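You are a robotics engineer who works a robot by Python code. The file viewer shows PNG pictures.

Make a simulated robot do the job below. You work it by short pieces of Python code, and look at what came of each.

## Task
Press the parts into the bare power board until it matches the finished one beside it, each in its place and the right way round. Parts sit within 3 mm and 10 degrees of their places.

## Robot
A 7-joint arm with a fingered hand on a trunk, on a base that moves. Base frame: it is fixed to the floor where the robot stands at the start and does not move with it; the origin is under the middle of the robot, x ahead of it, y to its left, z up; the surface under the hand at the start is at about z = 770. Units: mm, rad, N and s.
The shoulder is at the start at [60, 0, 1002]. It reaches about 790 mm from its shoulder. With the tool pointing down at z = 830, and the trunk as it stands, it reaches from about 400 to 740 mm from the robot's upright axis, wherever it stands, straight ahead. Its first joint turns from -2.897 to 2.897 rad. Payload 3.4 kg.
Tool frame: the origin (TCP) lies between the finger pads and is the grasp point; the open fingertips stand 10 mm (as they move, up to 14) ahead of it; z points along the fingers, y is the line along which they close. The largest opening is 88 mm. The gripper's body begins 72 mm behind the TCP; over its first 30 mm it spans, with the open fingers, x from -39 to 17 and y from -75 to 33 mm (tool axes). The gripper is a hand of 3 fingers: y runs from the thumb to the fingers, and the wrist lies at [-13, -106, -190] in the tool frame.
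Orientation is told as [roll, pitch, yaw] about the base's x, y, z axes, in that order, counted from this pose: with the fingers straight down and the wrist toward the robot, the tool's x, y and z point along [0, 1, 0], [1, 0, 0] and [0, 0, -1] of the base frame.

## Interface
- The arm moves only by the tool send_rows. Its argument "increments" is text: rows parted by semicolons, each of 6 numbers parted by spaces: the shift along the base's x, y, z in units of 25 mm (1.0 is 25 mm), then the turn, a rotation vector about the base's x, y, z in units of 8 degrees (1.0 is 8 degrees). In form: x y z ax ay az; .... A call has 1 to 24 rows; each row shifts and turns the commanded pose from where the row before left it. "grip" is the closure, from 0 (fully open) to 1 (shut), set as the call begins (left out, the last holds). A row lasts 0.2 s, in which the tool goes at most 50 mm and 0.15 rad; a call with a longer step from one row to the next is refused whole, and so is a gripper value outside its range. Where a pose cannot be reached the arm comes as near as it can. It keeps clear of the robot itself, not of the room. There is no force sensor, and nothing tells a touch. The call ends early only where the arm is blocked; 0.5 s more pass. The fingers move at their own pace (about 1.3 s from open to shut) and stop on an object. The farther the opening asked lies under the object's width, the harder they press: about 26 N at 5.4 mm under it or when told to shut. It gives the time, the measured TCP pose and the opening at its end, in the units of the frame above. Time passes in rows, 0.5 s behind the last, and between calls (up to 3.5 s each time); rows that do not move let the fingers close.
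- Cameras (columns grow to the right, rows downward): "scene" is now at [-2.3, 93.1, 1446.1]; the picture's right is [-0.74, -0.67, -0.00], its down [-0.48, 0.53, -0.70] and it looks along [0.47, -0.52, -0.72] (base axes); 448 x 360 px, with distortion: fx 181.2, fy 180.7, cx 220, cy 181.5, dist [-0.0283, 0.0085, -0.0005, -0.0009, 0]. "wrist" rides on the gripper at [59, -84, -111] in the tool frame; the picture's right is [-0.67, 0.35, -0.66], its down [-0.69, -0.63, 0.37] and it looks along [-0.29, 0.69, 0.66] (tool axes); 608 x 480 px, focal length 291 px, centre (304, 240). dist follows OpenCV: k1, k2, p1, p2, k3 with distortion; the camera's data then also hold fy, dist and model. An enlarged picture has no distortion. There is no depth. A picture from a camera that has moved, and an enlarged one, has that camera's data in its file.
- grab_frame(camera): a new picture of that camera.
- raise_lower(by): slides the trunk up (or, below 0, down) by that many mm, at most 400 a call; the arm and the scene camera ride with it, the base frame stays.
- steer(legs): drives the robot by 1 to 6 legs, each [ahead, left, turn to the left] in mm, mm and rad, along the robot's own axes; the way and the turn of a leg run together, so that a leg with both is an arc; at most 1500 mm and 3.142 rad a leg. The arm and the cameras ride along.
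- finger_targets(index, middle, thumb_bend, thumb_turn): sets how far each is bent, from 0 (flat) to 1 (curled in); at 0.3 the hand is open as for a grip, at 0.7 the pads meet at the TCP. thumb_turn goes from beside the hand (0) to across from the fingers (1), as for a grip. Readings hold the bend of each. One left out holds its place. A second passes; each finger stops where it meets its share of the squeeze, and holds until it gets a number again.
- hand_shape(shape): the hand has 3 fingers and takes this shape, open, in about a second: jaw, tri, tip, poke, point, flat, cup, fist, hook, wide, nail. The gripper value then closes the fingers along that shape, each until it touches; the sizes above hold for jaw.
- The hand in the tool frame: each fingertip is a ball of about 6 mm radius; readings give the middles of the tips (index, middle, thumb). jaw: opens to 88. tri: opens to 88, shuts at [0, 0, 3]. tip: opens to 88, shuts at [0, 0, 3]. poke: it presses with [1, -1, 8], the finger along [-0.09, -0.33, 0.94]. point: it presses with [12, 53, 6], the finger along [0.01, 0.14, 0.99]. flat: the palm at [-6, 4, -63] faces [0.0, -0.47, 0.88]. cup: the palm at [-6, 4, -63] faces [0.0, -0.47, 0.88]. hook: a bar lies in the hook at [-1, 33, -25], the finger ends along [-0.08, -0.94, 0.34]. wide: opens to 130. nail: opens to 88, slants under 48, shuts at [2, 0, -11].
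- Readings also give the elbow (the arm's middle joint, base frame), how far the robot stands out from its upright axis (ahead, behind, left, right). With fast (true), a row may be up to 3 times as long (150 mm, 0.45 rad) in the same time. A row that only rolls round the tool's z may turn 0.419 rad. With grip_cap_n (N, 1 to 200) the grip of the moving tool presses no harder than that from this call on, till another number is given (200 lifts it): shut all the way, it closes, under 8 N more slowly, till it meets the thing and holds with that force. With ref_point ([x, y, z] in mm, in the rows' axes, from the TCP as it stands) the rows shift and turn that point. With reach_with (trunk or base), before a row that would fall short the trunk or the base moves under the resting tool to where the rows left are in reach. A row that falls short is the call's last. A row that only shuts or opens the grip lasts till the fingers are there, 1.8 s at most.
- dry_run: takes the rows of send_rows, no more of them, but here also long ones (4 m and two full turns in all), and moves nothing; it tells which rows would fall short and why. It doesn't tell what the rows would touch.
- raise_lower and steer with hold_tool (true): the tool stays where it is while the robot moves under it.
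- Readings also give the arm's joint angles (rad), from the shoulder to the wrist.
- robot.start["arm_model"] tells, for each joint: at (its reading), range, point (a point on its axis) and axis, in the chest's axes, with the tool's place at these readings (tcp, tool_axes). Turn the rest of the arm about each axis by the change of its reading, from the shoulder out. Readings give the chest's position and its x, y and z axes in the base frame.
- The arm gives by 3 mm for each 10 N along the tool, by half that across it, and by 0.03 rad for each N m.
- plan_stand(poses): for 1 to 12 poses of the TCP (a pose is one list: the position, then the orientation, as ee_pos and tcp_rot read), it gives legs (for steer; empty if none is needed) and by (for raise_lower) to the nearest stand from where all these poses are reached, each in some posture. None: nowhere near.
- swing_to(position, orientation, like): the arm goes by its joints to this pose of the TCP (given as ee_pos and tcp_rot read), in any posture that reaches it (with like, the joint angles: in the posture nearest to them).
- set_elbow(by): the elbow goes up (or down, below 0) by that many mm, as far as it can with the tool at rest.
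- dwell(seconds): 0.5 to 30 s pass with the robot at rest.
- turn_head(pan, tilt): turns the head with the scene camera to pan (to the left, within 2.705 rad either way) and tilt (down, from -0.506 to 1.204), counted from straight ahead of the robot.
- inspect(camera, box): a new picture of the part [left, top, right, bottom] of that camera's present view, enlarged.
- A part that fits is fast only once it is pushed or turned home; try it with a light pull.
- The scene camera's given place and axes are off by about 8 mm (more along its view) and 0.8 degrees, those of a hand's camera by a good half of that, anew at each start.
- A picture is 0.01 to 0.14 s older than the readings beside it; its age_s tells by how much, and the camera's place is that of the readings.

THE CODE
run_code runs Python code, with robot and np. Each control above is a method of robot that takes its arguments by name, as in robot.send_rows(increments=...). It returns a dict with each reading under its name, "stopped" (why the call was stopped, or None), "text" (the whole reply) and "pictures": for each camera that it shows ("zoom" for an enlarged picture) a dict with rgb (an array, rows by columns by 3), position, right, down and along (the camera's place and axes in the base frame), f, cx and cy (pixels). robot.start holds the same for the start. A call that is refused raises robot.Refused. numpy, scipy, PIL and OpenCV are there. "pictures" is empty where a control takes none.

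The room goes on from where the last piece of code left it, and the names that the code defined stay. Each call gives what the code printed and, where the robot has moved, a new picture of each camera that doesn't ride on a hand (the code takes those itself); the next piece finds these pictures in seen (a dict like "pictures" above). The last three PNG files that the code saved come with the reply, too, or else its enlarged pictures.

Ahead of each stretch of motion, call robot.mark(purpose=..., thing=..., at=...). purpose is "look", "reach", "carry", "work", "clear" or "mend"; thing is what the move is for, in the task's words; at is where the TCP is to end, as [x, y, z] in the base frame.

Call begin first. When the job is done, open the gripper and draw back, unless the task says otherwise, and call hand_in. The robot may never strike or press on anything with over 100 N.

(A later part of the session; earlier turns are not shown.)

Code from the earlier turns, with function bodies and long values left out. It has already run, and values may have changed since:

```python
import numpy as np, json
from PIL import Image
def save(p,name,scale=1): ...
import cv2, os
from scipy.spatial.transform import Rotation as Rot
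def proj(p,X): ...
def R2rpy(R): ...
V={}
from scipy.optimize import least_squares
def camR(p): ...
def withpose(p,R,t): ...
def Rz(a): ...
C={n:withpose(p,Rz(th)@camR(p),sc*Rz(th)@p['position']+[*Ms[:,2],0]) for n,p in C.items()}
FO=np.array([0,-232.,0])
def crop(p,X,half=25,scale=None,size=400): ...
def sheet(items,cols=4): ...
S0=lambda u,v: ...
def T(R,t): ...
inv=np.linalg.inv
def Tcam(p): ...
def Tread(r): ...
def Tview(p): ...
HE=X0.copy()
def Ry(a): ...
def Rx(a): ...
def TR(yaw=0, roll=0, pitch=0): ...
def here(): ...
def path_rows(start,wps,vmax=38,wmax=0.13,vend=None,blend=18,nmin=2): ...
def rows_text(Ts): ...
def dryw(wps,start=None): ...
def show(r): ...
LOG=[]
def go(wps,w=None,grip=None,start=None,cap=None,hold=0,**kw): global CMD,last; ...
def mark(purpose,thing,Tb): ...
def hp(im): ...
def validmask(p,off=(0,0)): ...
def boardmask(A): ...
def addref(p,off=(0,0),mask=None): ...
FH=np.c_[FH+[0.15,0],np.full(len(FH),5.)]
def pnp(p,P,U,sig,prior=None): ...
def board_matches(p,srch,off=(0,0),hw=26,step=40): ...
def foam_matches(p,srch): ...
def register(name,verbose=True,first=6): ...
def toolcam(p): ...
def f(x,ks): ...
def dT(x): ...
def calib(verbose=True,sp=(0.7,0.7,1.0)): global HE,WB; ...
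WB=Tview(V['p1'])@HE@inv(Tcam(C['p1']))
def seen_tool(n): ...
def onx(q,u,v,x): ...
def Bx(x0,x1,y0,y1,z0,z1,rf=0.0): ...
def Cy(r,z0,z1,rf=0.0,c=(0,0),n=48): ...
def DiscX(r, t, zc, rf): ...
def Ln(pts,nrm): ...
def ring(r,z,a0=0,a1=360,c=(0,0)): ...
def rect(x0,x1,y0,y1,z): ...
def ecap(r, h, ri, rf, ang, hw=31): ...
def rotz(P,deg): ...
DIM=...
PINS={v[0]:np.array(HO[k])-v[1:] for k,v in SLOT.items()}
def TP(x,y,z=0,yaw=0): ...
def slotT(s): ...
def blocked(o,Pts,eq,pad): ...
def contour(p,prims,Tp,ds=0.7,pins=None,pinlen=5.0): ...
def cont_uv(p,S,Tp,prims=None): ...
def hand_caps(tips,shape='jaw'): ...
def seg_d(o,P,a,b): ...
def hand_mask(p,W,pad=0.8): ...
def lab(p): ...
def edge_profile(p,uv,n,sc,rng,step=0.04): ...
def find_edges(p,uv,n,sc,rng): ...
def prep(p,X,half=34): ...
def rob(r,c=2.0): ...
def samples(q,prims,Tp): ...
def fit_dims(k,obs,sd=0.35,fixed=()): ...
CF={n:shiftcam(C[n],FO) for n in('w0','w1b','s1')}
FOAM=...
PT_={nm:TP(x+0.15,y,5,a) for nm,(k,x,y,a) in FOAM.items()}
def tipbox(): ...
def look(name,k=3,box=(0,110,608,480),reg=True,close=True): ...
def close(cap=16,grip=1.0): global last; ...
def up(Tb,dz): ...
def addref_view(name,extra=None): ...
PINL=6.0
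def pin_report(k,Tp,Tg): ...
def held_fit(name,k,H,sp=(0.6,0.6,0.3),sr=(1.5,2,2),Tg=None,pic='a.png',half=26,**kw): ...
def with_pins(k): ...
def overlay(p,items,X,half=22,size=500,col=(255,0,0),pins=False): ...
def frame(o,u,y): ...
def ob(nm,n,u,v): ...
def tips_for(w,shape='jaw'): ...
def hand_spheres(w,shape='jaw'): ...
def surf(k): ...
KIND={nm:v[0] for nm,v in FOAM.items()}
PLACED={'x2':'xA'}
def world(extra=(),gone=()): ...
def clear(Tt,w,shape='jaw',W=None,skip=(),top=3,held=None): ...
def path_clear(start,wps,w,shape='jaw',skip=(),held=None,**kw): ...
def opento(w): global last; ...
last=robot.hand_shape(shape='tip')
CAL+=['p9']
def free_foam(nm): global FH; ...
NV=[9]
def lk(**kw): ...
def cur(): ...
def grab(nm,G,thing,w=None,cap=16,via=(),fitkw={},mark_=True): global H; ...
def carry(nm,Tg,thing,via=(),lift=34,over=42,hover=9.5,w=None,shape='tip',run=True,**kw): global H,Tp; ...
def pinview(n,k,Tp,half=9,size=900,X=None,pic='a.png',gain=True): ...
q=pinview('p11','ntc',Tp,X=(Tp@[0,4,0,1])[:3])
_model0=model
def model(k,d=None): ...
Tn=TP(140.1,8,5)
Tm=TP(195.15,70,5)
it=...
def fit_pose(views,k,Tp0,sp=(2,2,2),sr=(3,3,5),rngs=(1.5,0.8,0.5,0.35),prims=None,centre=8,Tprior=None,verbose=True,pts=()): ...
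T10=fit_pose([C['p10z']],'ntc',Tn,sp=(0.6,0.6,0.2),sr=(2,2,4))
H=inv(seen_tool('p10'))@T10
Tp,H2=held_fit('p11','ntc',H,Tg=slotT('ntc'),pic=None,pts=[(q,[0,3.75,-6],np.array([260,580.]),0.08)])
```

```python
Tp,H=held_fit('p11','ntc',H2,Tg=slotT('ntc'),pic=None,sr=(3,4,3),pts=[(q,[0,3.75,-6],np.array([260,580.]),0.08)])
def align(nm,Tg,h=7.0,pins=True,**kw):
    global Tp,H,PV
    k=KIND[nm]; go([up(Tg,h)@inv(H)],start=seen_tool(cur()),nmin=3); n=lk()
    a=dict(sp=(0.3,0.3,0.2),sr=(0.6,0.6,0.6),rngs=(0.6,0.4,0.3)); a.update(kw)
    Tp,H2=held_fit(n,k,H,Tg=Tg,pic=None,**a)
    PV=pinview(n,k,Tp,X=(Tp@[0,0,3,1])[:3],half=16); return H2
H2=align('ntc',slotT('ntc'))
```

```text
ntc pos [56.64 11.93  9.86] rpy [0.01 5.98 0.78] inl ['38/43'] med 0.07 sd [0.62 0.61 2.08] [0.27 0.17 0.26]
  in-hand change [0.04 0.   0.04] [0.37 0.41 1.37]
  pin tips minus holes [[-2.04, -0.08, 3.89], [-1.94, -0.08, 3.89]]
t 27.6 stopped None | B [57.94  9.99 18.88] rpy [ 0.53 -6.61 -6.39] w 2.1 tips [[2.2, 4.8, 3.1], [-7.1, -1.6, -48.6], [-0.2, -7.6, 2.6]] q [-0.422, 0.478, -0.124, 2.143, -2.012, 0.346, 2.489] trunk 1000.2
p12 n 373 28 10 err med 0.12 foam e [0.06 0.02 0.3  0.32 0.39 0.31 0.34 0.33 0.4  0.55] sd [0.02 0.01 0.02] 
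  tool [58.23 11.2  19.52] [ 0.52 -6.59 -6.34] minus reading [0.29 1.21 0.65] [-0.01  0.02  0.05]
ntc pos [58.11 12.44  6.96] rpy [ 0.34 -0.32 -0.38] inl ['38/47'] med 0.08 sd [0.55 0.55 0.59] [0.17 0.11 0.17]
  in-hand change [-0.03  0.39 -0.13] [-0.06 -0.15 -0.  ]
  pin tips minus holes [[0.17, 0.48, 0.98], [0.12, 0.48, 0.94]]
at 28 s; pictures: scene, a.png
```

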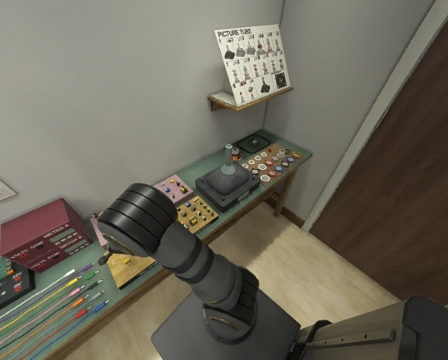

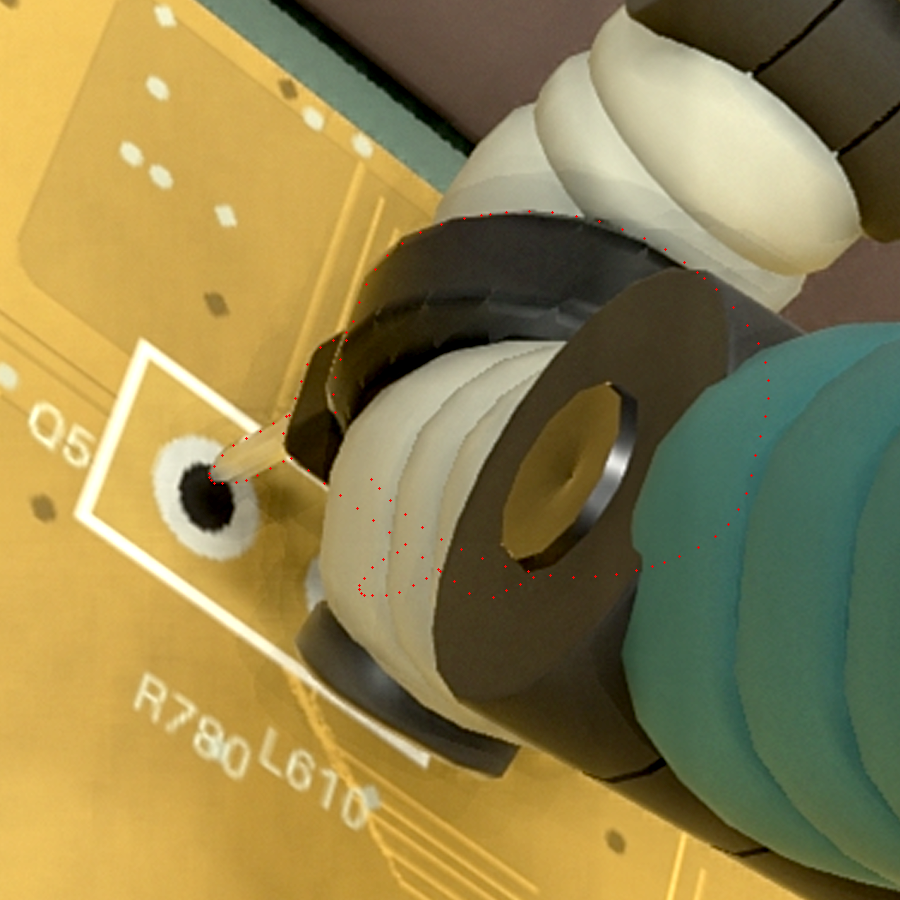

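```python
def press(nm,slot,thing,Tg=None,depth=4.4,pull=1.4,fitkw={}):
    global Tp,H,CMD
    k=KIND[nm]; Tg=slotT(slot) if Tg is None else Tg; S_=seen_tool(cur()); h0=(inv(Tg)@S_@H)[2,3]
    G=Tg@inv(H); mark('work',thing,G)
    wps=[up(G,max(6.6,h0-0.5)),up(G,2.8)]
    Ts=[S_,wps[0]]+[up(G,z) for z in np.linspace(max(6.6,h0-0.5),2.8,4)[1:]]
    send(Ts); n=lk(k=2)
    a=dict(sp=(0.4,0.4,1.5),sr=(2,2,2)); a.update(fitkw)
    Tp,H2=held_fit(n,k,H,Tg=Tg,pic=None,**a); e=inv(Tg)@Tp
    if e[2,3]>4.3 or np.abs(e[:2,3]).max()>1.2:
        print('DID NOT ENTER',e[:3,3]); CMD=up(G,2.8); pinview(n,k,Tp,X=(Tp@[0,0,3,1])[:3],half=18); return False
    Ts=[up(G,z) for z in (2.8,0.5,-1.5,-3.2,-depth,-depth,-depth,-1.5,pull)]
    send(Ts); CMD=Ts[-1]; n=lk(k=2)
    Tp,H2=held_fit(n,k,H2,Tg=Tg,**a); e=inv(Tg)@Tp
    print('SEAT',e[:3,3],Rot.from_matrix(e[:3,:3]).as_rotvec(degrees=True),'hand below command',(CMD-seen_tool(n))[2,3].round(2))
    PT_[nm]=Tp; H=H2
    if abs(e[2,3])<0.6: PLACED[slot]=nm; return True
    return False
def send(Ts,**a):
    global last
    last=robot.send_rows(increments='; '.join(rows_text(Ts)),**a); LOG.append({k:v for k,v in last.items() if k!='pictures'}); show(last)
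    if last['stopped']: print(last['text'])
H=H2
press('ntc','ntc','black disc (thermistor)')
```

```text
t 28.7 stopped None | B [57.39 11.23 16.98] rpy [ 0.07 -6.49 -5.87] w 2.1 tips [[2.2, 4.8, 3.1], [-7.1, -1.6, -48.6], [0.7, -7.0, 2.2]] q [-0.417, 0.487, -0.12, 2.14, -2.023, 0.344, 2.489] trunk 1000.3
p13 n 367 19 10 err med 0.08 foam e [0.09 0.08 0.2  0.25 0.28 0.18 0.27 0.24 0.26 0.38] sd [0.03 0.02 0.02] 
  tool [57.94 10.6  16.69] [ 0.11 -6.4  -5.86] minus reading [ 0.55 -0.63 -0.28] [0.04 0.09 0.02]
ntc pos [58.07 11.72  4.47] rpy [-0.92 -1.45 -0.29] inl ['37/44'] med 0.06 sd [1.17 1.33 1.61] [0.33 0.2  0.38]
  in-hand change [ 0.31 -0.04  0.35] [-0.88 -1.36 -0.36]
  pin tips minus holes [[0.24, -0.38, -1.59], [0.2, -0.38, -1.47]]
DID NOT ENTER [ 0.07 -0.28  4.47]
at 29 s; pictures: scene, a.png
```

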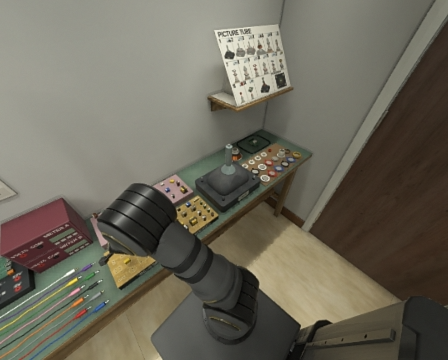

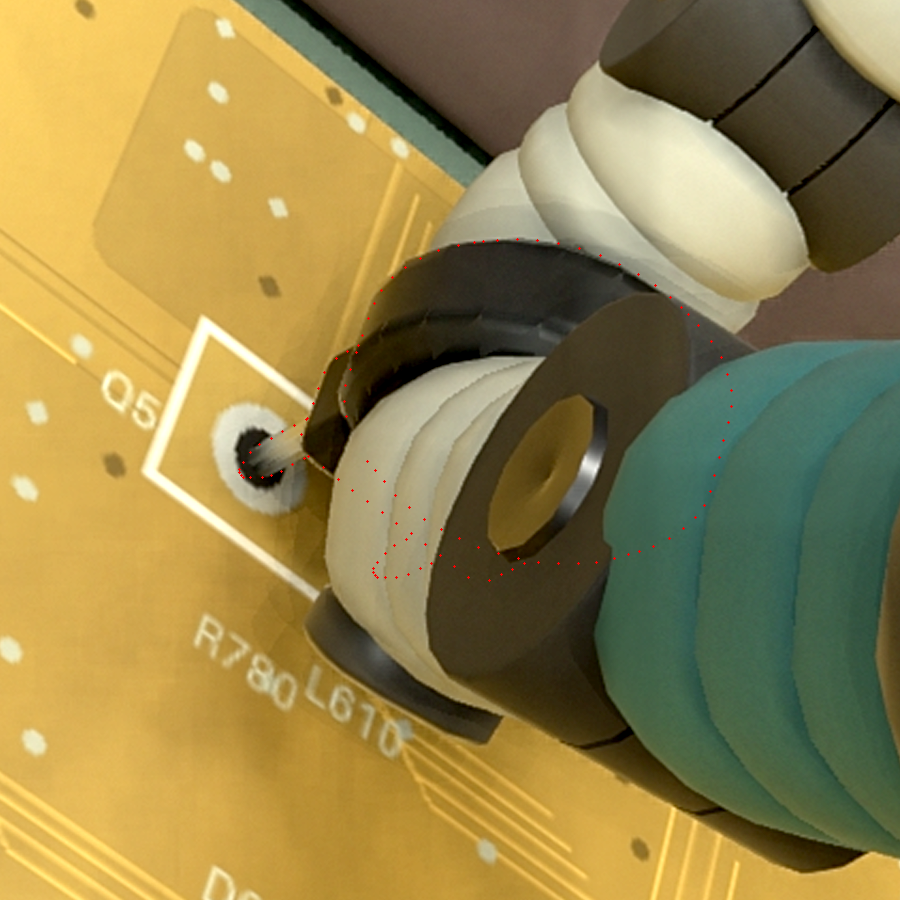

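```python
def press1(nm,slot,thing,Tg=None,fitkw={}):
    global Tp,H1,CMD,GP,ZC
    k=KIND[nm]; Tg=slotT(slot) if Tg is None else Tg; S_=seen_tool(cur()); h0=(inv(Tg)@S_@H)[2,3]
    GP=Tg@inv(H); mark('work',thing,GP); ZC=1.6
    send([S_]+[up(GP,z) for z in np.linspace(max(6.6,h0-0.5),ZC,4)]); n=lk(k=2); CMD=up(GP,ZC)
    a=dict(sp=(0.4,0.4,1.5),sr=(2,2,2)); a.update(fitkw)
    Tp,H1=held_fit(n,k,H,Tg=Tg,pic=None,**a); e=inv(Tg)@Tp
    if e[2,3]>4.6 or np.abs(e[:2,3]).max()>1.2:
        print('DID NOT ENTER',e[:3,3]); pinview(n,k,Tp,X=(Tp@[0,0,3,1])[:3],half=20); return False
    return True
def press2(nm,slot,Tg=None,depth=4.6,pull=1.0,fitkw={}):
    global Tp,H,CMD,ZC
    k=KIND[nm]; Tg=slotT(slot) if Tg is None else Tg
    send([up(GP,z) for z in (ZC,(2*ZC-depth)/3,(ZC-2*depth)/3,-depth,-depth,-depth,-1.5,pull)]); ZC=pull; CMD=up(GP,pull); n=lk(k=2)
    a=dict(sp=(0.4,0.4,1.5),sr=(2,2,2)); a.update(fitkw)
    Tp,H=held_fit(n,k,H1,Tg=Tg,**a); e=inv(Tg)@Tp
    print('SEAT',e[:3,3],Rot.from_matrix(e[:3,:3]).as_rotvec(degrees=True),'hand below command',(CMD-seen_tool(n))[2,3].round(2))
    PT_[nm]=Tp
    if abs(e[2,3])<0.6 and slot: PLACED[slot]=nm; return True
    return False
def press(nm,slot,thing,Tg=None,fitkw={},**kw):
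    return press1(nm,slot,thing,Tg,fitkw) and press2(nm,slot,Tg,fitkw=fitkw,**kw)
GP=slotT('ntc')@inv(H); ZC=2.8; H1=inv(seen_tool(cur()))@Tp
press2('ntc','ntc')
```

```text
t 30.4 stopped None | B [59.08 10.62 12.08] rpy [ 0.02 -6.32 -5.93] w 2.1 tips [[1.7, 5.5, 2.8], [-7.1, -1.6, -48.6], [-0.4, -6.9, 2.8]] q [-0.408, 0.501, -0.11, 2.138, -2.042, 0.351, 2.506] trunk 1002.1
p14 n 360 18 10 err med 0.08 foam e [0.09 0.04 0.25 0.23 0.28 0.18 0.23 0.23 0.32 0.42] sd [0.03 0.02 0.02] 
  tool [58.14 10.61 12.13] [ 0.01 -6.3  -5.8 ] minus reading [-0.94 -0.01  0.05] [-0.    0.02  0.13]
ntc pos [58.23 11.75 -0.37] rpy [-0.82 -1.34 -0.29] inl ['37/48'] med 0.04 sd [1.16 1.13 1.64] [0.33 0.21 0.39]
  in-hand change [-0.02  0.04 -0.27] [ 0.18 -0.01 -0.05]
  pin tips minus holes [[0.39, -0.34, -6.42], [0.35, -0.34, -6.31]]
SEAT [ 0.23 -0.25 -0.37] [-0.82 -1.34 -0.3 ] hand below command 1.44
at 30 s; pictures: scene, a.png
```

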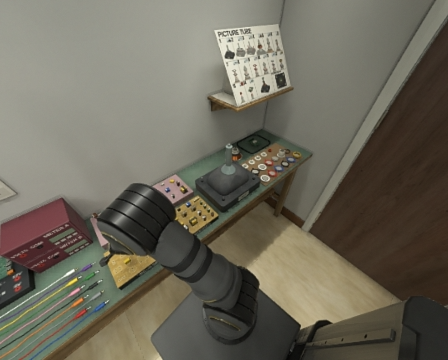

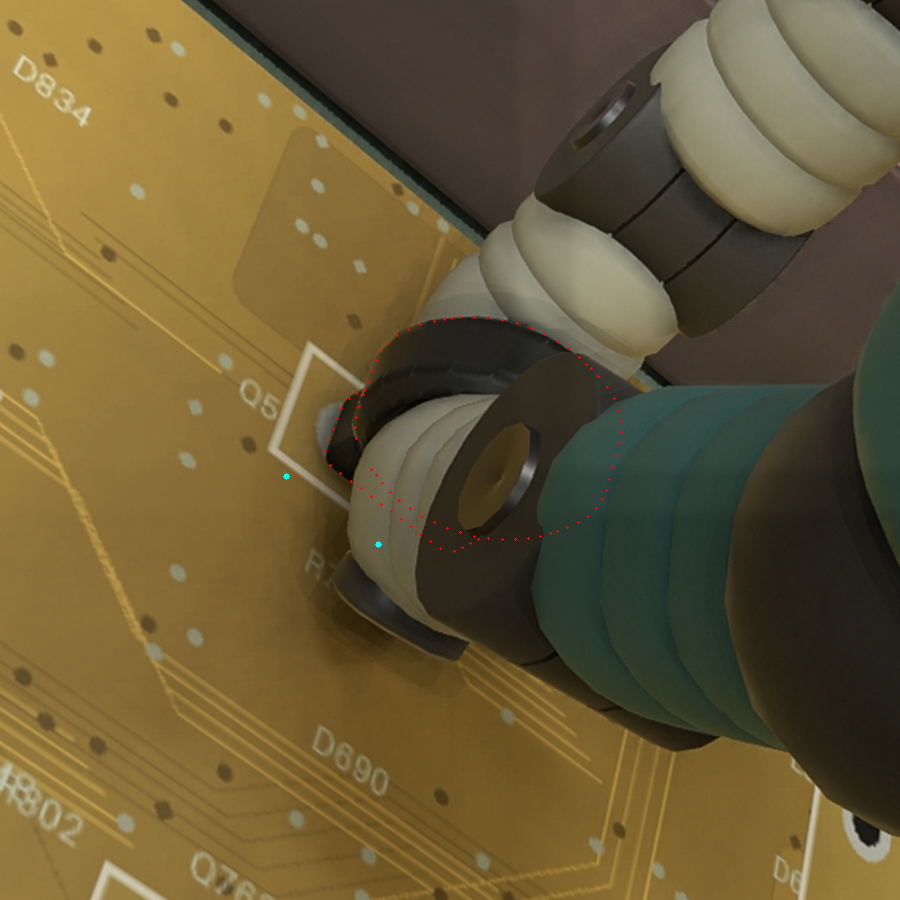

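```python
def leave_and_reach(prev,thing_prev,w_rel,G,thing,w_open,via=(),rise=34,over=36,hover=17,shape='tip',run=True,minc=1.5,out=None):
    """let go of the part just pressed in, rise, and go to hover over the next grasp"""
    S_=seen_tool(cur()) if prev is None or CMD is None else CMD
    first=up(S_,rise) if out is None else out
    wps=[first]+list(via)+[up(G,over),up(G,hover)]
    c0=clear(seen_tool(cur()),w_rel,shape,skip=(prev,'board')); pc=path_clear(up(S_,6) if out is None else S_,wps,max(w_rel,w_open),shape,skip=(prev,),blend=18); dr=dryw(wps,start=S_)
    print('release',c0,'path',pc,dr)
    if not run or pc[0][0]<minc or c0[0][0]<0 or 'every row' not in dr: print('NOT RUN'); return
    if prev is not None:
        mark('clear',thing_prev,first); opento(w_rel)
    mark('reach',thing,G)
    if abs(w_open-w_rel)<3.5: go(wps,start=S_,blend=18)
    else:
        Ts=path_rows(S_,wps,blend=18); k=next(i for i,t in enumerate(Ts) if np.linalg.norm(t[:3,3]-S_[:3,3])>30)
        send(Ts[:k+1]); 
        for i in range(k,len(Ts)-1,24): send(Ts[i:i+25],grip=float(1-w_open/88))
    n=lk(close=False); return n
def check_part(nm,n=None,pins=False,pic='a.png',update=False,**kw):
    n=n or cur(); k=KIND[nm]; a=dict(sp=(0.7,0.7,0.3),sr=(1,1,2),rngs=(1.0,0.6,0.4)); a.update(kw)
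    Tq=fit_pose([C[n]],k,PT_[nm],prims=with_pins(k) if pins else None,**a)
    save(overlay(C[n],[(k,Tq)],(Tq@[0,0,8,1])[:3],half=40,size=700,pins=pins),pic)
    if update: PT_[nm]=Tq
    return Tq
G_=T(TR(-4,0,-4),[251.3,-240.5,16.2])
n=leave_and_reach('ntc','black disc (thermistor)',21,G_,'white two-pin connector on the foam',23,via=[T(TR(-4,0,-4),[150,-100,72])])
if n: check_part('conn2')
```

```text
release [(26.1, 'foam', 'imid'), (30.7, 'bench', 'tdist'), (38.0, 'xA', 'tprox')] path [(11.4, 'conn2', 'tdist'), (11.7, 'board', 'tdist'), (17.4, 'foam', 'tdist'), (20.1, 'choke', 'tdist')] every row is in reach
t 32.1 stopped None | B [58.03 11.   12.08] rpy [ 0.07 -6.38 -5.76] w 22.5 tips [[-0.3, 17.7, 3.0], [-6.9, -4.2, -41.0], [-0.4, -16.9, 1.7]] q [-0.408, 0.499, -0.11, 2.138, -2.04, 0.351, 2.505] trunk 1002.2
t 35.9 stopped None | B [ 251.2  -238.89   31.98] rpy [-0.27 -4.09 -3.75] w 22.4 tips [[-0.3, 17.7, 3.0], [-6.7, -4.0, -40.0], [-0.4, -16.9, 1.7]] q [0.693, 1.086, 0.628, 1.133, -0.848, 0.4, 0.304] trunk 1002.6
no matches
conn2 pos [ 249.35 -239.87    4.86] rpy [ 0.05 -0.4   0.61] inl ['81/96'] med 0.05 sd [0.74 0.88 0.96] [0.22 0.16 0.27]
at 36 s; pictures: scene, a.png
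```

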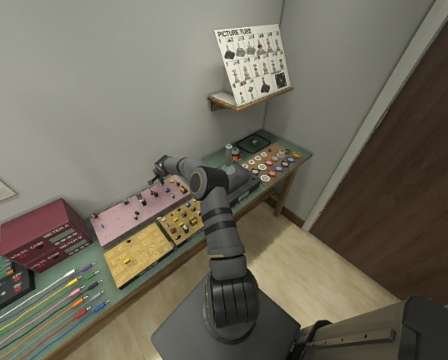

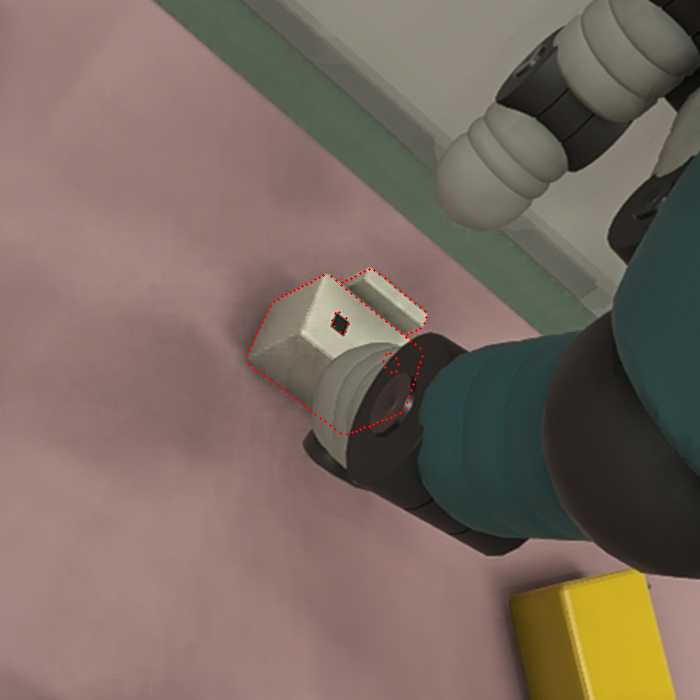

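```python
def register(name,verbose=True,first=5,skip=(),use_parts=None):
    p=V[name]; Tc=inv(WB)@Tview(p)@HE; q=withpose(p,Tc[:3,:3],Tc[:3,3]); P=[];U=[]
    def solve(q,P,U,D,rng):
        R_,t_=camR(q),np.array(q['position']); sig=0.25*p['f']/873+0.2
        def mk(x,c): return withpose(c,Rot.from_rotvec(x[:3]).as_matrix()@R_,t_+x[3:])
        def f(x,robust=True):
            r=[]; c=mk(x,q)
            if len(P):
                e=(proj(c,P)-U)/sig; nn=np.linalg.norm(e,axis=1,keepdims=True)
                r.append((e*(np.sqrt(np.log1p(nn*nn/4)*4+1e-12)/(nn+1e-9) if robust else 1/np.sqrt(1+nn/2))).ravel())
            for cq,S,e,w,Tq in D:
                uv,sc=cont_uv(mk(x,cq),S,Tq); r.append(w*rob(((uv-e)*S[:,7:9]).sum(1)/sc/max(0.1,rng*0.2))*0.15)
            r.append(Rot.from_matrix(camR(c)@Tc[:3,:3].T).as_rotvec()/0.0012); r.append((c['position']-Tc[:3,3])/1.0)
            return np.concatenate(r)
        s=least_squares(f,np.zeros(6),args=(False,),x_scale=[1e-3]*3+[0.2]*3,max_nfev=20); s=least_squares(f,s.x,x_scale=[1e-3]*3+[0.2]*3,max_nfev=20)
        return mk(s.x,q),inv(s.jac.T@s.jac)
    for srch in (first,1.5):
        P,U=board_matches(q,srch); nb=len(P)
        a,b=board_matches(q,srch,FO[:2],step=60); P+=a;U+=b; nf=len(a)
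        a,b=foam_matches(q,min(srch,2.7)); P+=a;U+=b; nh=len(a)
        P,U=np.array(P),np.array(U); q,cov=solve(q,P,U,[],1)
    used=[]
    if use_parts or (use_parts is None and nb+nf<15):
        for rng in(1.8,1.0,0.5):
            D=[];used=[]
            for nm,Tq in PT_.items():
                if nm in skip or nm in NOREG or KIND[nm]=='hs': continue
                X=(Tq@[0,0,8,1])[:3]; z=(X-q['position'])@q['along']
                if z<40 or np.linalg.norm(X-q['position'])>300: continue
                uv=proj(q,X)
                if not(30<uv[0]<q['rgb'].shape[1]-30 and 30<uv[1]<q['rgb'].shape[0]-30): continue
                cq=prep(q,X); S=samples(cq,model(KIND[nm]),Tq)
                if len(S)<25: continue
                uv,sc=cont_uv(cq,S,Tq); e,ok,w=find_edges(cq,uv,S[:,7:9],sc,rng); D.append((cq,S[ok],e[ok],w[ok],Tq)); used.append(nm)
            q,cov=solve(q,P,U,D,rng)
    q['cov']=cov; C[name]=q; Tt=Tcam(q)@inv(HE); Tr=inv(WB)@Tview(p)
    if verbose: print(name,'n',nb,nf,nh,used,'err %.2f'%(np.median(np.linalg.norm(proj(q,P)-U,axis=1)) if len(P) else 0),'sd',np.sqrt(np.diag(cov))[3:],'tool',Tt[:3,3],np.degrees(R2rpy(Tt[:3,:3])),'-read',Tt[:3,3]-Tr[:3,3],np.degrees(Rot.from_matrix(Tt[:3,:3]@Tr[:3,:3].T).as_rotvec()))
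    return q
NOREG={'gC','conn8','fuse'}
CAL+=['p11','p14']; calib()
register(cur()); check_part('conn2')
NOREG.add('conn2')
grab('conn2',G_,'white two-pin connector on the foam')
H2=carry('conn2',slotT('conn2'),'white two-pin connector',via=[T(TR(-4,0,-4),[150,-100,74])],sr=(3,4,3))
```

```text
HE [  54.89  -86.53 -103.71] [ 0.15  0.05 -0.02] WB [346.81 -95.19 769.88] [  -0.25    0.34 -112.56] rms [0.68 0.59 0.55 0.86 1.13 1.2 ]
p15 n 0 0 0 ['bridge', 'conn2', 'relay', 'bA', 'choke', 'xB'] err 0.00 sd [0.15 0.13 0.15] tool [ 252.02 -239.04   31.92] [-0.25 -4.11 -3.74] -read [ 0.82 -0.13 -0.02] [ 0.02 -0.02  0.01]
conn2 pos [ 250.16 -239.97    5.  ] rpy [ 0.06 -0.41  0.64] inl ['85/97'] med 0.05 sd [0.74 0.88 0.95] [0.22 0.16 0.27]
t 36.9 stopped None | B [ 251.09 -242.25   15.64] rpy [-0.04 -3.97 -4.27] w 22.4 tips [[-0.3, 17.7, 3.0], [-6.7, -4.0, -40.0], [-0.4, -16.9, 1.7]] q [0.679, 1.108, 0.597, 1.133, -0.855, 0.368, 0.325] trunk 1002.6
t 38.5 stopped None | B [ 250.91 -242.47   15.44] rpy [-0.04 -3.97 -4.27] w 9.1 tips [[1.2, 8.9, 3.2], [-6.7, -2.3, -44.7], [0.4, -8.9, 2.1]] q [0.679, 1.107, 0.597, 1.133, -0.855, 0.368, 0.326] trunk 1002.6
p16 n 0 0 0 ['bridge', 'relay', 'bA', 'choke', 'xB'] err 0.00 sd [0.14 0.12 0.14] tool [ 250.81 -241.13   16.24] [-0.05 -3.98 -4.23] -read [-0.1   1.33  0.8 ] [-0.01 -0.01  0.03]
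conn2 pos [ 250.22 -240.1     5.  ] rpy [ 0.74 -1.59 -0.28] inl ['88/96'] med 0.05 sd [0.79 1.16 0.93] [0.17 0.12 0.18]
  part in tool [ 1.   -1.45 11.17] u [-0.02  0.04 -1.  ] y [ 1.   -0.07 -0.02]
clear [(3.5, 'board', 'held'), (6.4, 'foam', 'held'), (14.1, 'choke', 'held'), (20.7, 'big', 'held')]
every row is in reach
t 42.8 stopped None | B [57.11 85.84 21.26] rpy [-0.67 -2.19 -3.69] w 9.0 tips [[1.2, 8.9, 3.2], [-6.8, -2.0, -49.7], [0.4, -8.9, 2.1]] q [-0.459, 0.555, 0.009, 1.941, -1.393, 0.41, 1.901] trunk 1001.6
p17 n 287 10 9 [] err 0.10 sd [0.04 0.02 0.04] tool [56.24 86.45 21.43] [-0.75 -2.09 -3.8 ] -read [-0.87  0.61  0.17] [-0.07  0.11 -0.11]
conn2 pos [55.43 87.71 10.24] rpy [ 0.5  -0.57  0.22] inl ['84/97'] med 0.05 sd [0.81 1.19 0.89] [0.22 0.15 0.25]
  in-hand change [0.17 0.34 0.04] [ 0.33 -0.92  0.1 ]
  pin tips minus holes [[-0.52, -0.24, 4.28], [-0.49, -0.24, 4.21]]
at 43 s; pictures: scene, b.png, a.png
```

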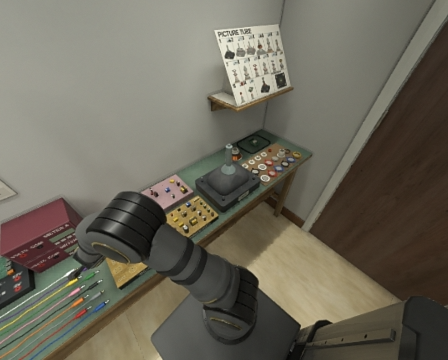

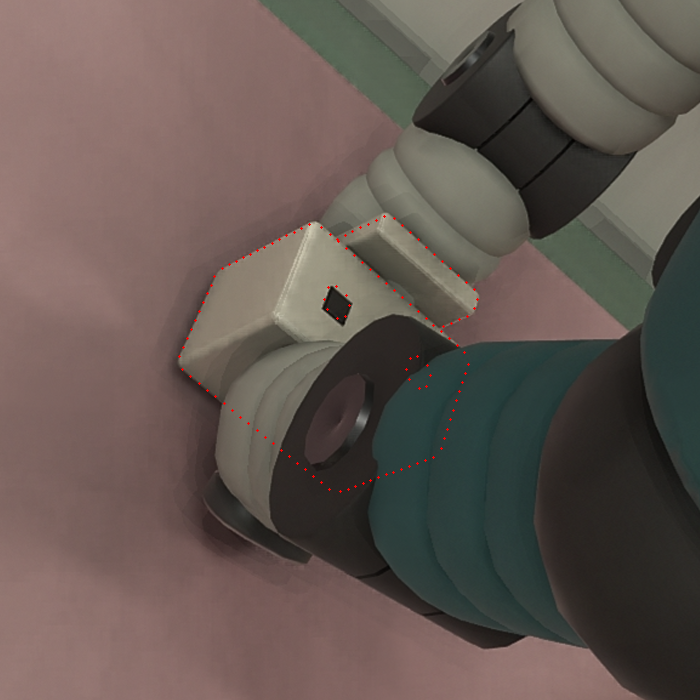

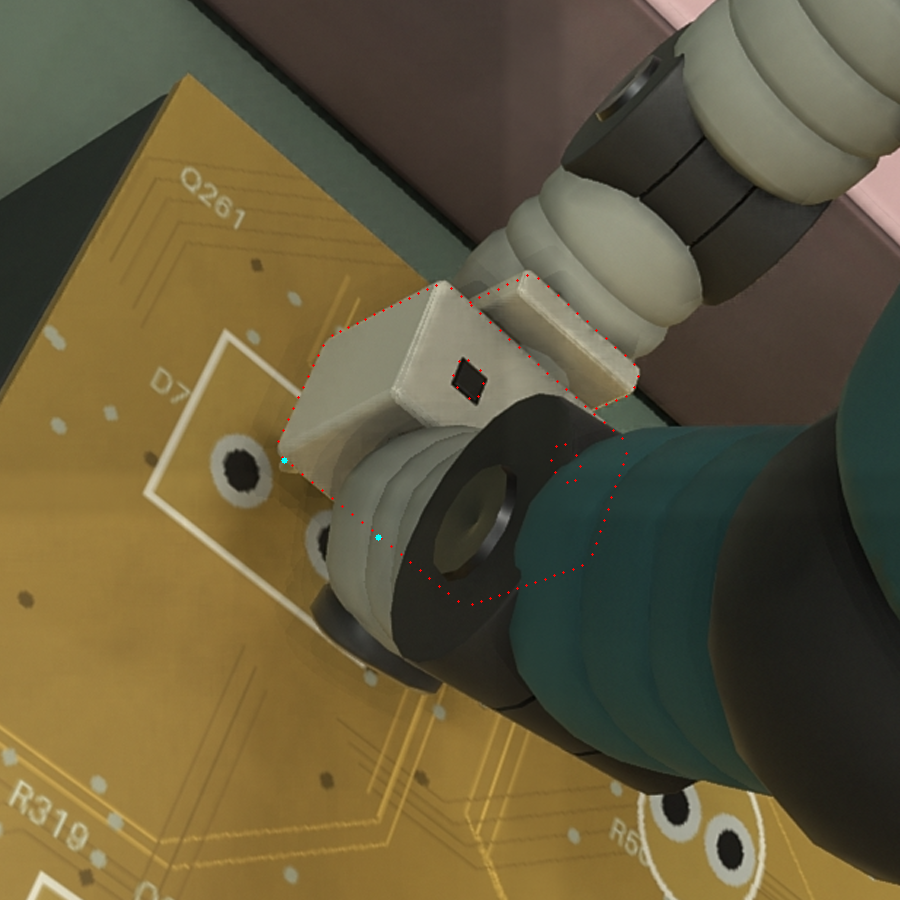

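```python
H=H2
def press1(nm,slot,thing,Tg=None,fitkw={}):
    global Tp,H1,CMD,GP,ZC
    k=KIND[nm]; Tg=slotT(slot) if Tg is None else Tg; S_=seen_tool(cur()); h0=(inv(Tg)@S_@H)[2,3]
    GP=Tg@inv(H); mark('work',thing,GP); ZC=1.6; z0=max(6.7,h0-1.2)
    send([S_]+[up(GP,z) for z in np.linspace(z0,ZC,4 if z0<7.5 else 5)]); n=lk(k=2); CMD=up(GP,ZC)
    a=dict(sp=(0.4,0.4,1.5),sr=(2,2,2)); a.update(fitkw)
    Tp,H1=held_fit(n,k,H,Tg=Tg,pic=None,**a); e=inv(Tg)@Tp
    if e[2,3]>4.6 or np.abs(e[:2,3]).max()>1.2:
        print('DID NOT ENTER',e[:3,3]); pinview(n,k,Tp,X=(Tp@[0,0,3,1])[:3],half=20); return False
    return True
print(press('conn2','conn2','white two-pin connector',pull=0.7))
```

```text
t 44.4 stopped None | B [57.36 86.27 13.26] rpy [-1.07 -1.85 -3.75] w 9.1 tips [[1.2, 8.9, 3.2], [-6.8, -2.0, -49.7], [0.4, -8.9, 2.1]] q [-0.464, 0.581, 0.005, 1.923, -1.4, 0.41, 1.909] trunk 1001.6
p18 n 270 3 9 [] err 0.10 sd [0.04 0.02 0.05] tool [57.59 87.14 14.51] [-1.13 -1.89 -3.78] -read [0.23 0.87 1.25] [-0.06 -0.03 -0.03]
conn2 pos [56.7  88.35  4.18] rpy [ 0.09 -0.1   0.77] inl ['87/101'] med 0.05 sd [0.83 1.01 0.85] [0.28 0.19 0.33]
  in-hand change [-0.03  0.02  0.86] [-0.06  0.24  0.54]
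  pin tips minus holes [[0.66, 0.36, -1.81], [0.77, 0.36, -1.83]]
t 46.2 stopped None | B [56.6  86.79 10.16] rpy [-1.19 -1.74 -3.75] w 8.7 tips [[1.2, 8.9, 3.2], [-6.8, -2.0, -49.7], [0.1, -9.2, 2.2]] q [-0.469, 0.592, 0.0, 1.923, -1.412, 0.408, 1.925] trunk 1001.5
p19 n 264 4 9 [] err 0.10 sd [0.04 0.02 0.05] tool [57.38 87.08 10.74] [-1.21 -1.8  -3.78] -read [0.78 0.29 0.57] [-0.02 -0.06 -0.03]
conn2 pos [56.38 88.72 -0.28] rpy [ 1.24 -0.91  1.18] inl ['85/101'] med 0.06 sd [0.81 1.18 0.87] [0.28 0.2  0.33]
  in-hand change [-0.09  0.44 -0.68] [ 1.23 -0.9   0.41]
  pin tips minus holes [[0.39, 0.85, -6.19], [0.56, 0.85, -6.36]]
SEAT [ 0.38  0.72 -0.28] [ 1.25 -0.89  1.19] hand below command 1.15
True
at 46 s; pictures: scene, a.png
```

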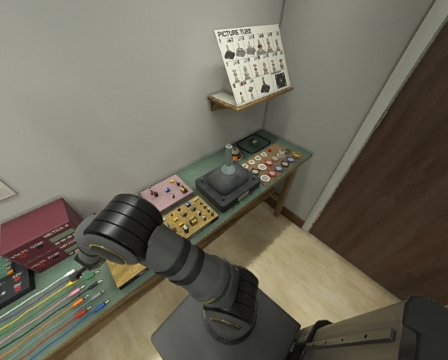

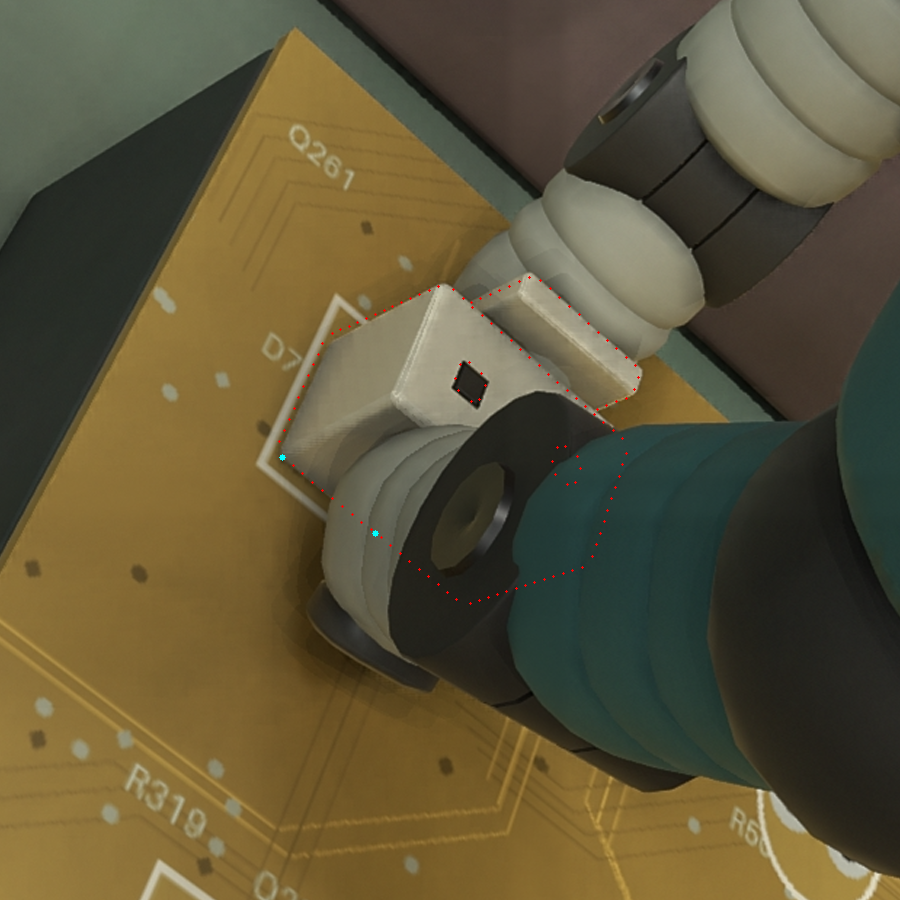

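```python
PT_['conn2']=TP(56.3,88.2)
G_=T(TR(-3,0,-3),[196,-240.8,18.5])
n=leave_and_reach('conn2','white two-pin connector',23,G_,'blue relay on the foam',27,via=[T(TR(-3,0,-3),[125,-110,62])],hover=16)
if n:
    check_part('relay',pic='c.png'); NOREG.add('relay')
    grab('relay',G_,'blue relay on the foam')
    H2=carry('relay',slotT('relay'),'blue relay',sr=(3,4,3),via=[T(TR(-3,0,-3),[125,-150,60])])
```

```text
release [(24.0, 'foam', 'imid'), (30.6, 'bench', 'tdist'), (43.1, 'xA', 'tprox')] path [(8.4, 'relay', 'tdist'), (11.5, 'board', 'tdist'), (18.9, 'foam', 'tdist'), (20.7, 'gB', 'tIP')] every row is in reach
t 47.8 stopped None | B [57.75 86.42 12.06] rpy [-1.19 -1.74 -3.75] w 23.5 tips [[0.2, 17.4, 3.8], [-7.1, -3.0, -41.3], [0.3, -19.1, 1.8]] q [-0.468, 0.59, 0.0, 1.922, -1.408, 0.408, 1.922] trunk 1001.6
t 49.0 stopped None | B [61.49 75.46 46.86] rpy [-1.19 -1.74 -3.75] w 24.3 tips [[0.2, 17.4, 3.8], [-8.4, -2.9, -39.9], [0.3, -19.1, 1.8]] q [-0.396, 0.487, 0.045, 1.944, -1.265, 0.424, 1.723] trunk 1001.6
t 51.7 stopped None | B [ 197.85 -240.52   34.92] rpy [ 0.19 -3.28 -3.18] w 27.4 tips [[1.2, 18.9, 2.2], [-8.4, -2.9, -39.9], [0.2, -19.7, 2.8]] q [0.812, 0.899, 0.623, 1.471, -0.932, 0.281, 0.442] trunk 1001.6
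p20 n 0 0 4 ['bridge', 'relay', 'gB', 'bA', 'choke'] err 0.12 sd [0.11 0.14 0.15] tool [ 198.46 -240.5    34.96] [ 0.16 -3.31 -3.17] -read [0.61 0.02 0.04] [-0.03 -0.03  0.01]
relay pos [ 195.14 -239.95    4.96] rpy [0.35 0.13 0.14] inl ['136/136'] med 0.03 sd [0.27 0.42 0.37] [0.16 0.1  0.22]
t 53.2 stopped None | B [ 194.91 -241.15   17.62] rpy [-0.38 -3.11 -2.66] w 27.4 tips [[1.2, 18.9, 2.2], [-8.4, -2.9, -39.9], [0.2, -19.7, 2.8]] q [0.784, 0.916, 0.576, 1.478, -0.951, 0.241, 0.463] trunk 1001.6
t 54.8 stopped None | B [ 195.21 -241.12   17.42] rpy [-0.38 -3.11 -2.66] w 12.1 tips [[0.2, 10.1, 3.5], [-7.3, -2.5, -45.0], [-0.3, -12.6, 2.0]] q [0.784, 0.916, 0.576, 1.478, -0.951, 0.241, 0.463] trunk 1001.6
p21 n 0 0 4 ['bridge', 'gB', 'trafo', 'choke'] err 0.12 sd [0.09 0.12 0.14] tool [ 195.8  -240.63   17.79] [-0.4  -3.09 -2.66] -read [0.59 0.49 0.37] [-0.01  0.03 -0.  ]
relay pos [ 194.78 -240.07    5.04] rpy [ 0.29 -2.63  0.17] inl ['124/128'] med 0.03 sd [0.27 0.51 0.41] [0.16 0.09 0.17]
  part in tool [ 0.6  -1.73 12.67] u [-0.01  0.01 -1.  ] y [ 1.   -0.05 -0.01]
clear [(3.5, 'board', 'held'), (6.2, 'foam', 'held'), (20.5, 'gB', 'tprox'), (24.4, 'choke', 'held')]
every row is in reach
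t 57.7 stopped None | B [ 53.83 -35.6   21.93] rpy [-0.5  -0.53 -3.12] w 11.5 tips [[0.5, 10.0, 2.4], [-7.1, -2.0, -49.3], [-0.3, -12.6, 2.0]] q [-0.321, 0.424, -0.185, 2.161, -1.946, 0.15, 2.246] trunk 1001.7
p22 n 348 47 7 [] err 0.10 sd [0.03 0.01 0.02] tool [ 53.94 -35.28  22.59] [-0.65 -0.52 -3.09] -read [0.12 0.32 0.66] [-0.15  0.02  0.03]
relay pos [ 52.18 -34.49   9.88] rpy [0.08 0.21 0.47] inl ['125/128'] med 0.02 sd [0.27 0.5  0.4 ] [0.18 0.11 0.21]
  in-hand change [-0.18  0.25 -0.01] [-0.08  0.27  0.73]
  pin tips minus holes [[-1.89, 1.56, 3.87], [-1.89, 1.48, 3.91], [-1.79, 1.52, 3.87]]
at 58 s; pictures: scene, c.png, b.png, a.png
```

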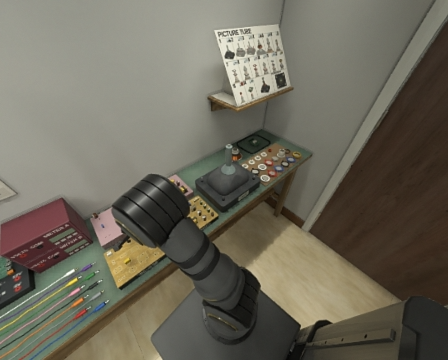

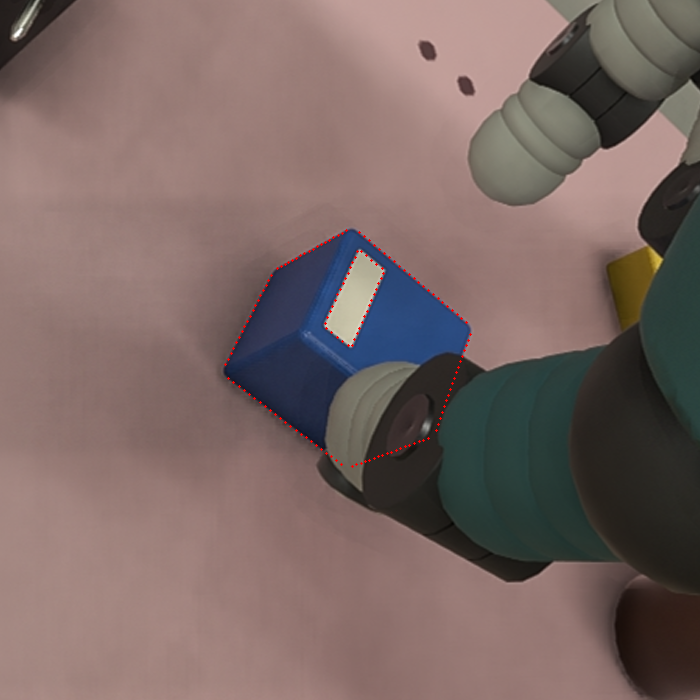

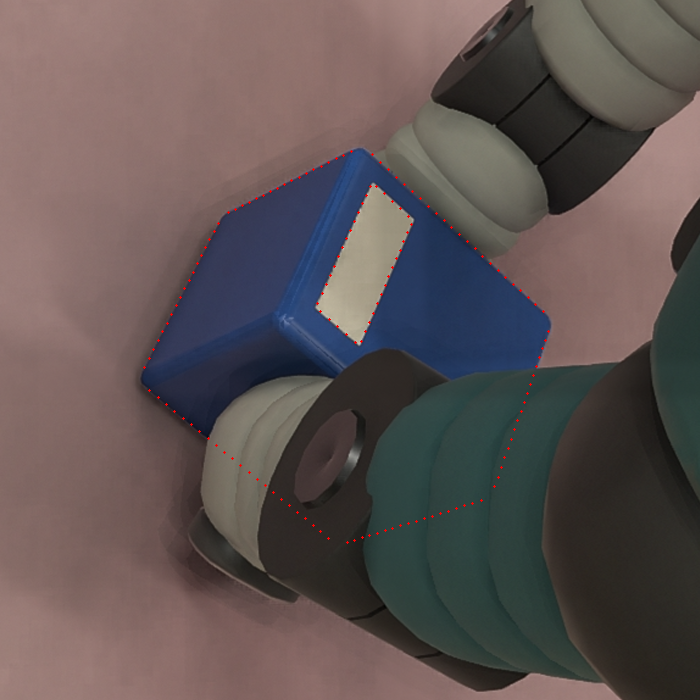

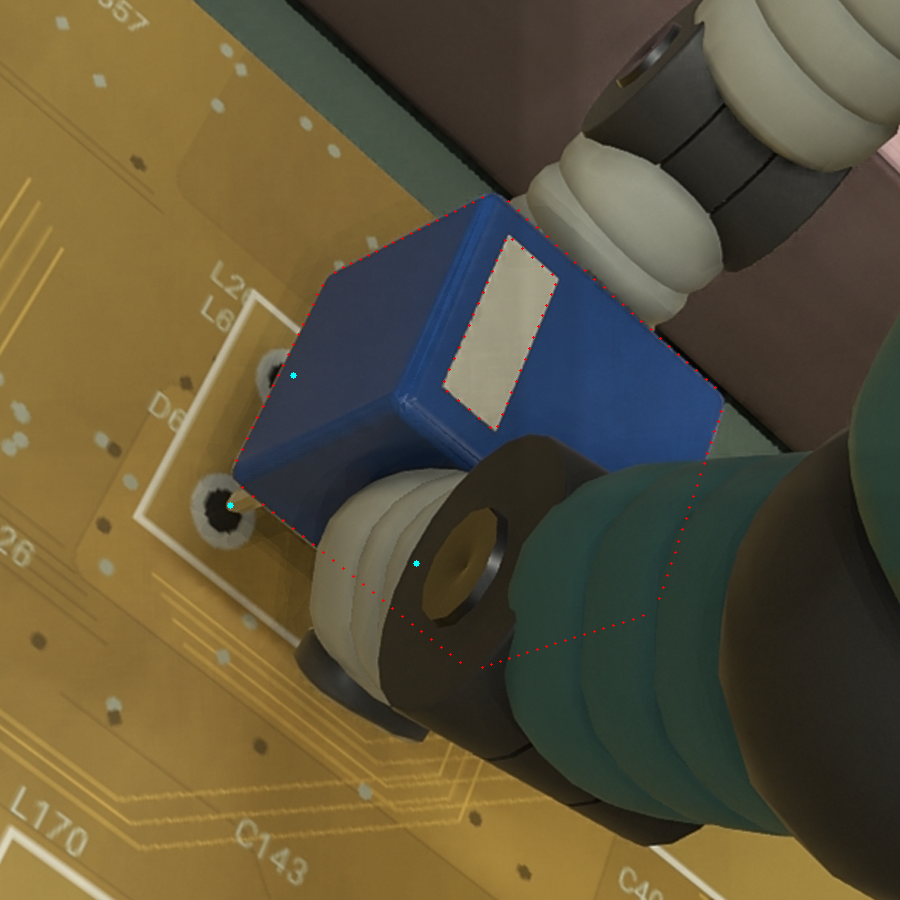

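```python
def tip_err(k,Tp,Tg):
    P=np.c_[PINS[k],np.full(len(PINS[k]),-PINL)]; a=P@Tp[:3,:3].T+Tp[:3,3]; b=np.c_[PINS[k],np.zeros(len(P))]@Tg[:3,:3].T+Tg[:3,3]
    return np.linalg.norm((a-b)[:,:2],axis=1).max()
def insert(nm,slot,thing,Tg=None,akw={},**kw):
    global H
    Tg=slotT(slot) if Tg is None else Tg
    for i in range(3):
        H=align(nm,Tg,h=7.2 if i==0 else 6.9,**akw)
        if tip_err(KIND[nm],Tp,Tg)<0.75: break
    else: print('NOT ALIGNED'); return False
    kw.setdefault('pull',0.7)
    return press(nm,slot,thing,Tg=Tg,**kw)
H=H2
print(insert('relay','relay','blue relay'))
```

```text
t 59.0 stopped None | B [ 55.78 -38.6   20.13] rpy [-0.56 -0.48 -3.63] w 11.1 tips [[0.3, 10.2, 3.5], [-7.1, -2.0, -49.3], [3.9, -12.5, 1.7]] q [-0.3, 0.436, -0.173, 2.152, -1.962, 0.155, 2.265] trunk 1001.4
p23 n 340 45 8 [] err 0.10 sd [0.03 0.01 0.02] tool [ 56.29 -37.77  19.75] [-0.62 -0.51 -3.61] -read [ 0.51  0.83 -0.38] [-0.06 -0.03  0.03]
relay pos [ 54.67 -36.81   7.07] rpy [ 0.1   0.2  -0.07] inl ['24/113'] med 0.08 sd [0.51 0.6  0.53] [0.17 0.18 0.17]
  in-hand change [0.14 0.14 0.03] [-0.02 -0.02 -0.02]
  pin tips minus holes [[0.66, -0.81, 1.07], [0.66, -0.8, 1.1], [0.64, -0.8, 1.06]]
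t 59.7 stopped None | B [ 54.62 -37.32  18.33] rpy [-0.56 -0.48 -3.63] w 11.2 tips [[0.3, 10.2, 3.5], [-7.1, -2.0, -49.3], [3.9, -12.5, 1.7]] q [-0.302, 0.436, -0.169, 2.154, -1.962, 0.161, 2.267] trunk 1001.4
p24 n 339 44 8 [] err 0.10 sd [0.03 0.01 0.02] tool [ 55.32 -36.85  19.41] [-0.66 -0.53 -3.63] -read [0.7  0.47 1.08] [-0.1  -0.04  0.  ]
relay pos [ 53.65 -35.89   6.73] rpy [ 0.08  0.23 -0.07] inl ['13/113'] med 0.11 sd [0.55 0.59 0.57] [0.18 0.18 0.17]
  in-hand change [-0.05  0.02 -0.01] [0.02 0.04 0.03]
  pin tips minus holes [[-0.36, 0.11, 0.72], [-0.36, 0.12, 0.75], [-0.38, 0.12, 0.72]]
t 60.9 stopped None | B [ 55.34 -36.53  16.33] rpy [-0.9  -1.16 -3.12] w 11.3 tips [[0.3, 10.2, 3.5], [-7.1, -2.0, -49.3], [1.4, -12.1, 2.3]] q [-0.257, 0.442, -0.119, 2.157, -2.042, 0.185, 2.325] trunk 1001.6
p25 n 332 36 9 [] err 0.06 sd [0.03 0.02 0.02] tool [ 55.56 -36.34  17.3 ] [-0.92 -1.1  -3.06] -read [0.22 0.19 0.97] [-0.02  0.06  0.06]
relay pos [ 54.41 -34.94   5.33] rpy [-1.71 -1.2  -0.19] inl ['61/126'] med 0.10 sd [0.48 1.04 0.72] [0.31 0.17 0.37]
  in-hand change [0.41 0.51 0.74] [-1.5  -0.85 -0.71]
  pin tips minus holes [[0.55, 0.86, -0.74], [0.56, 0.89, -0.95], [0.51, 0.88, -0.45]]
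DID NOT ENTER [0.41 1.06 5.33]
False
at 61 s; pictures: scene, a.png
```

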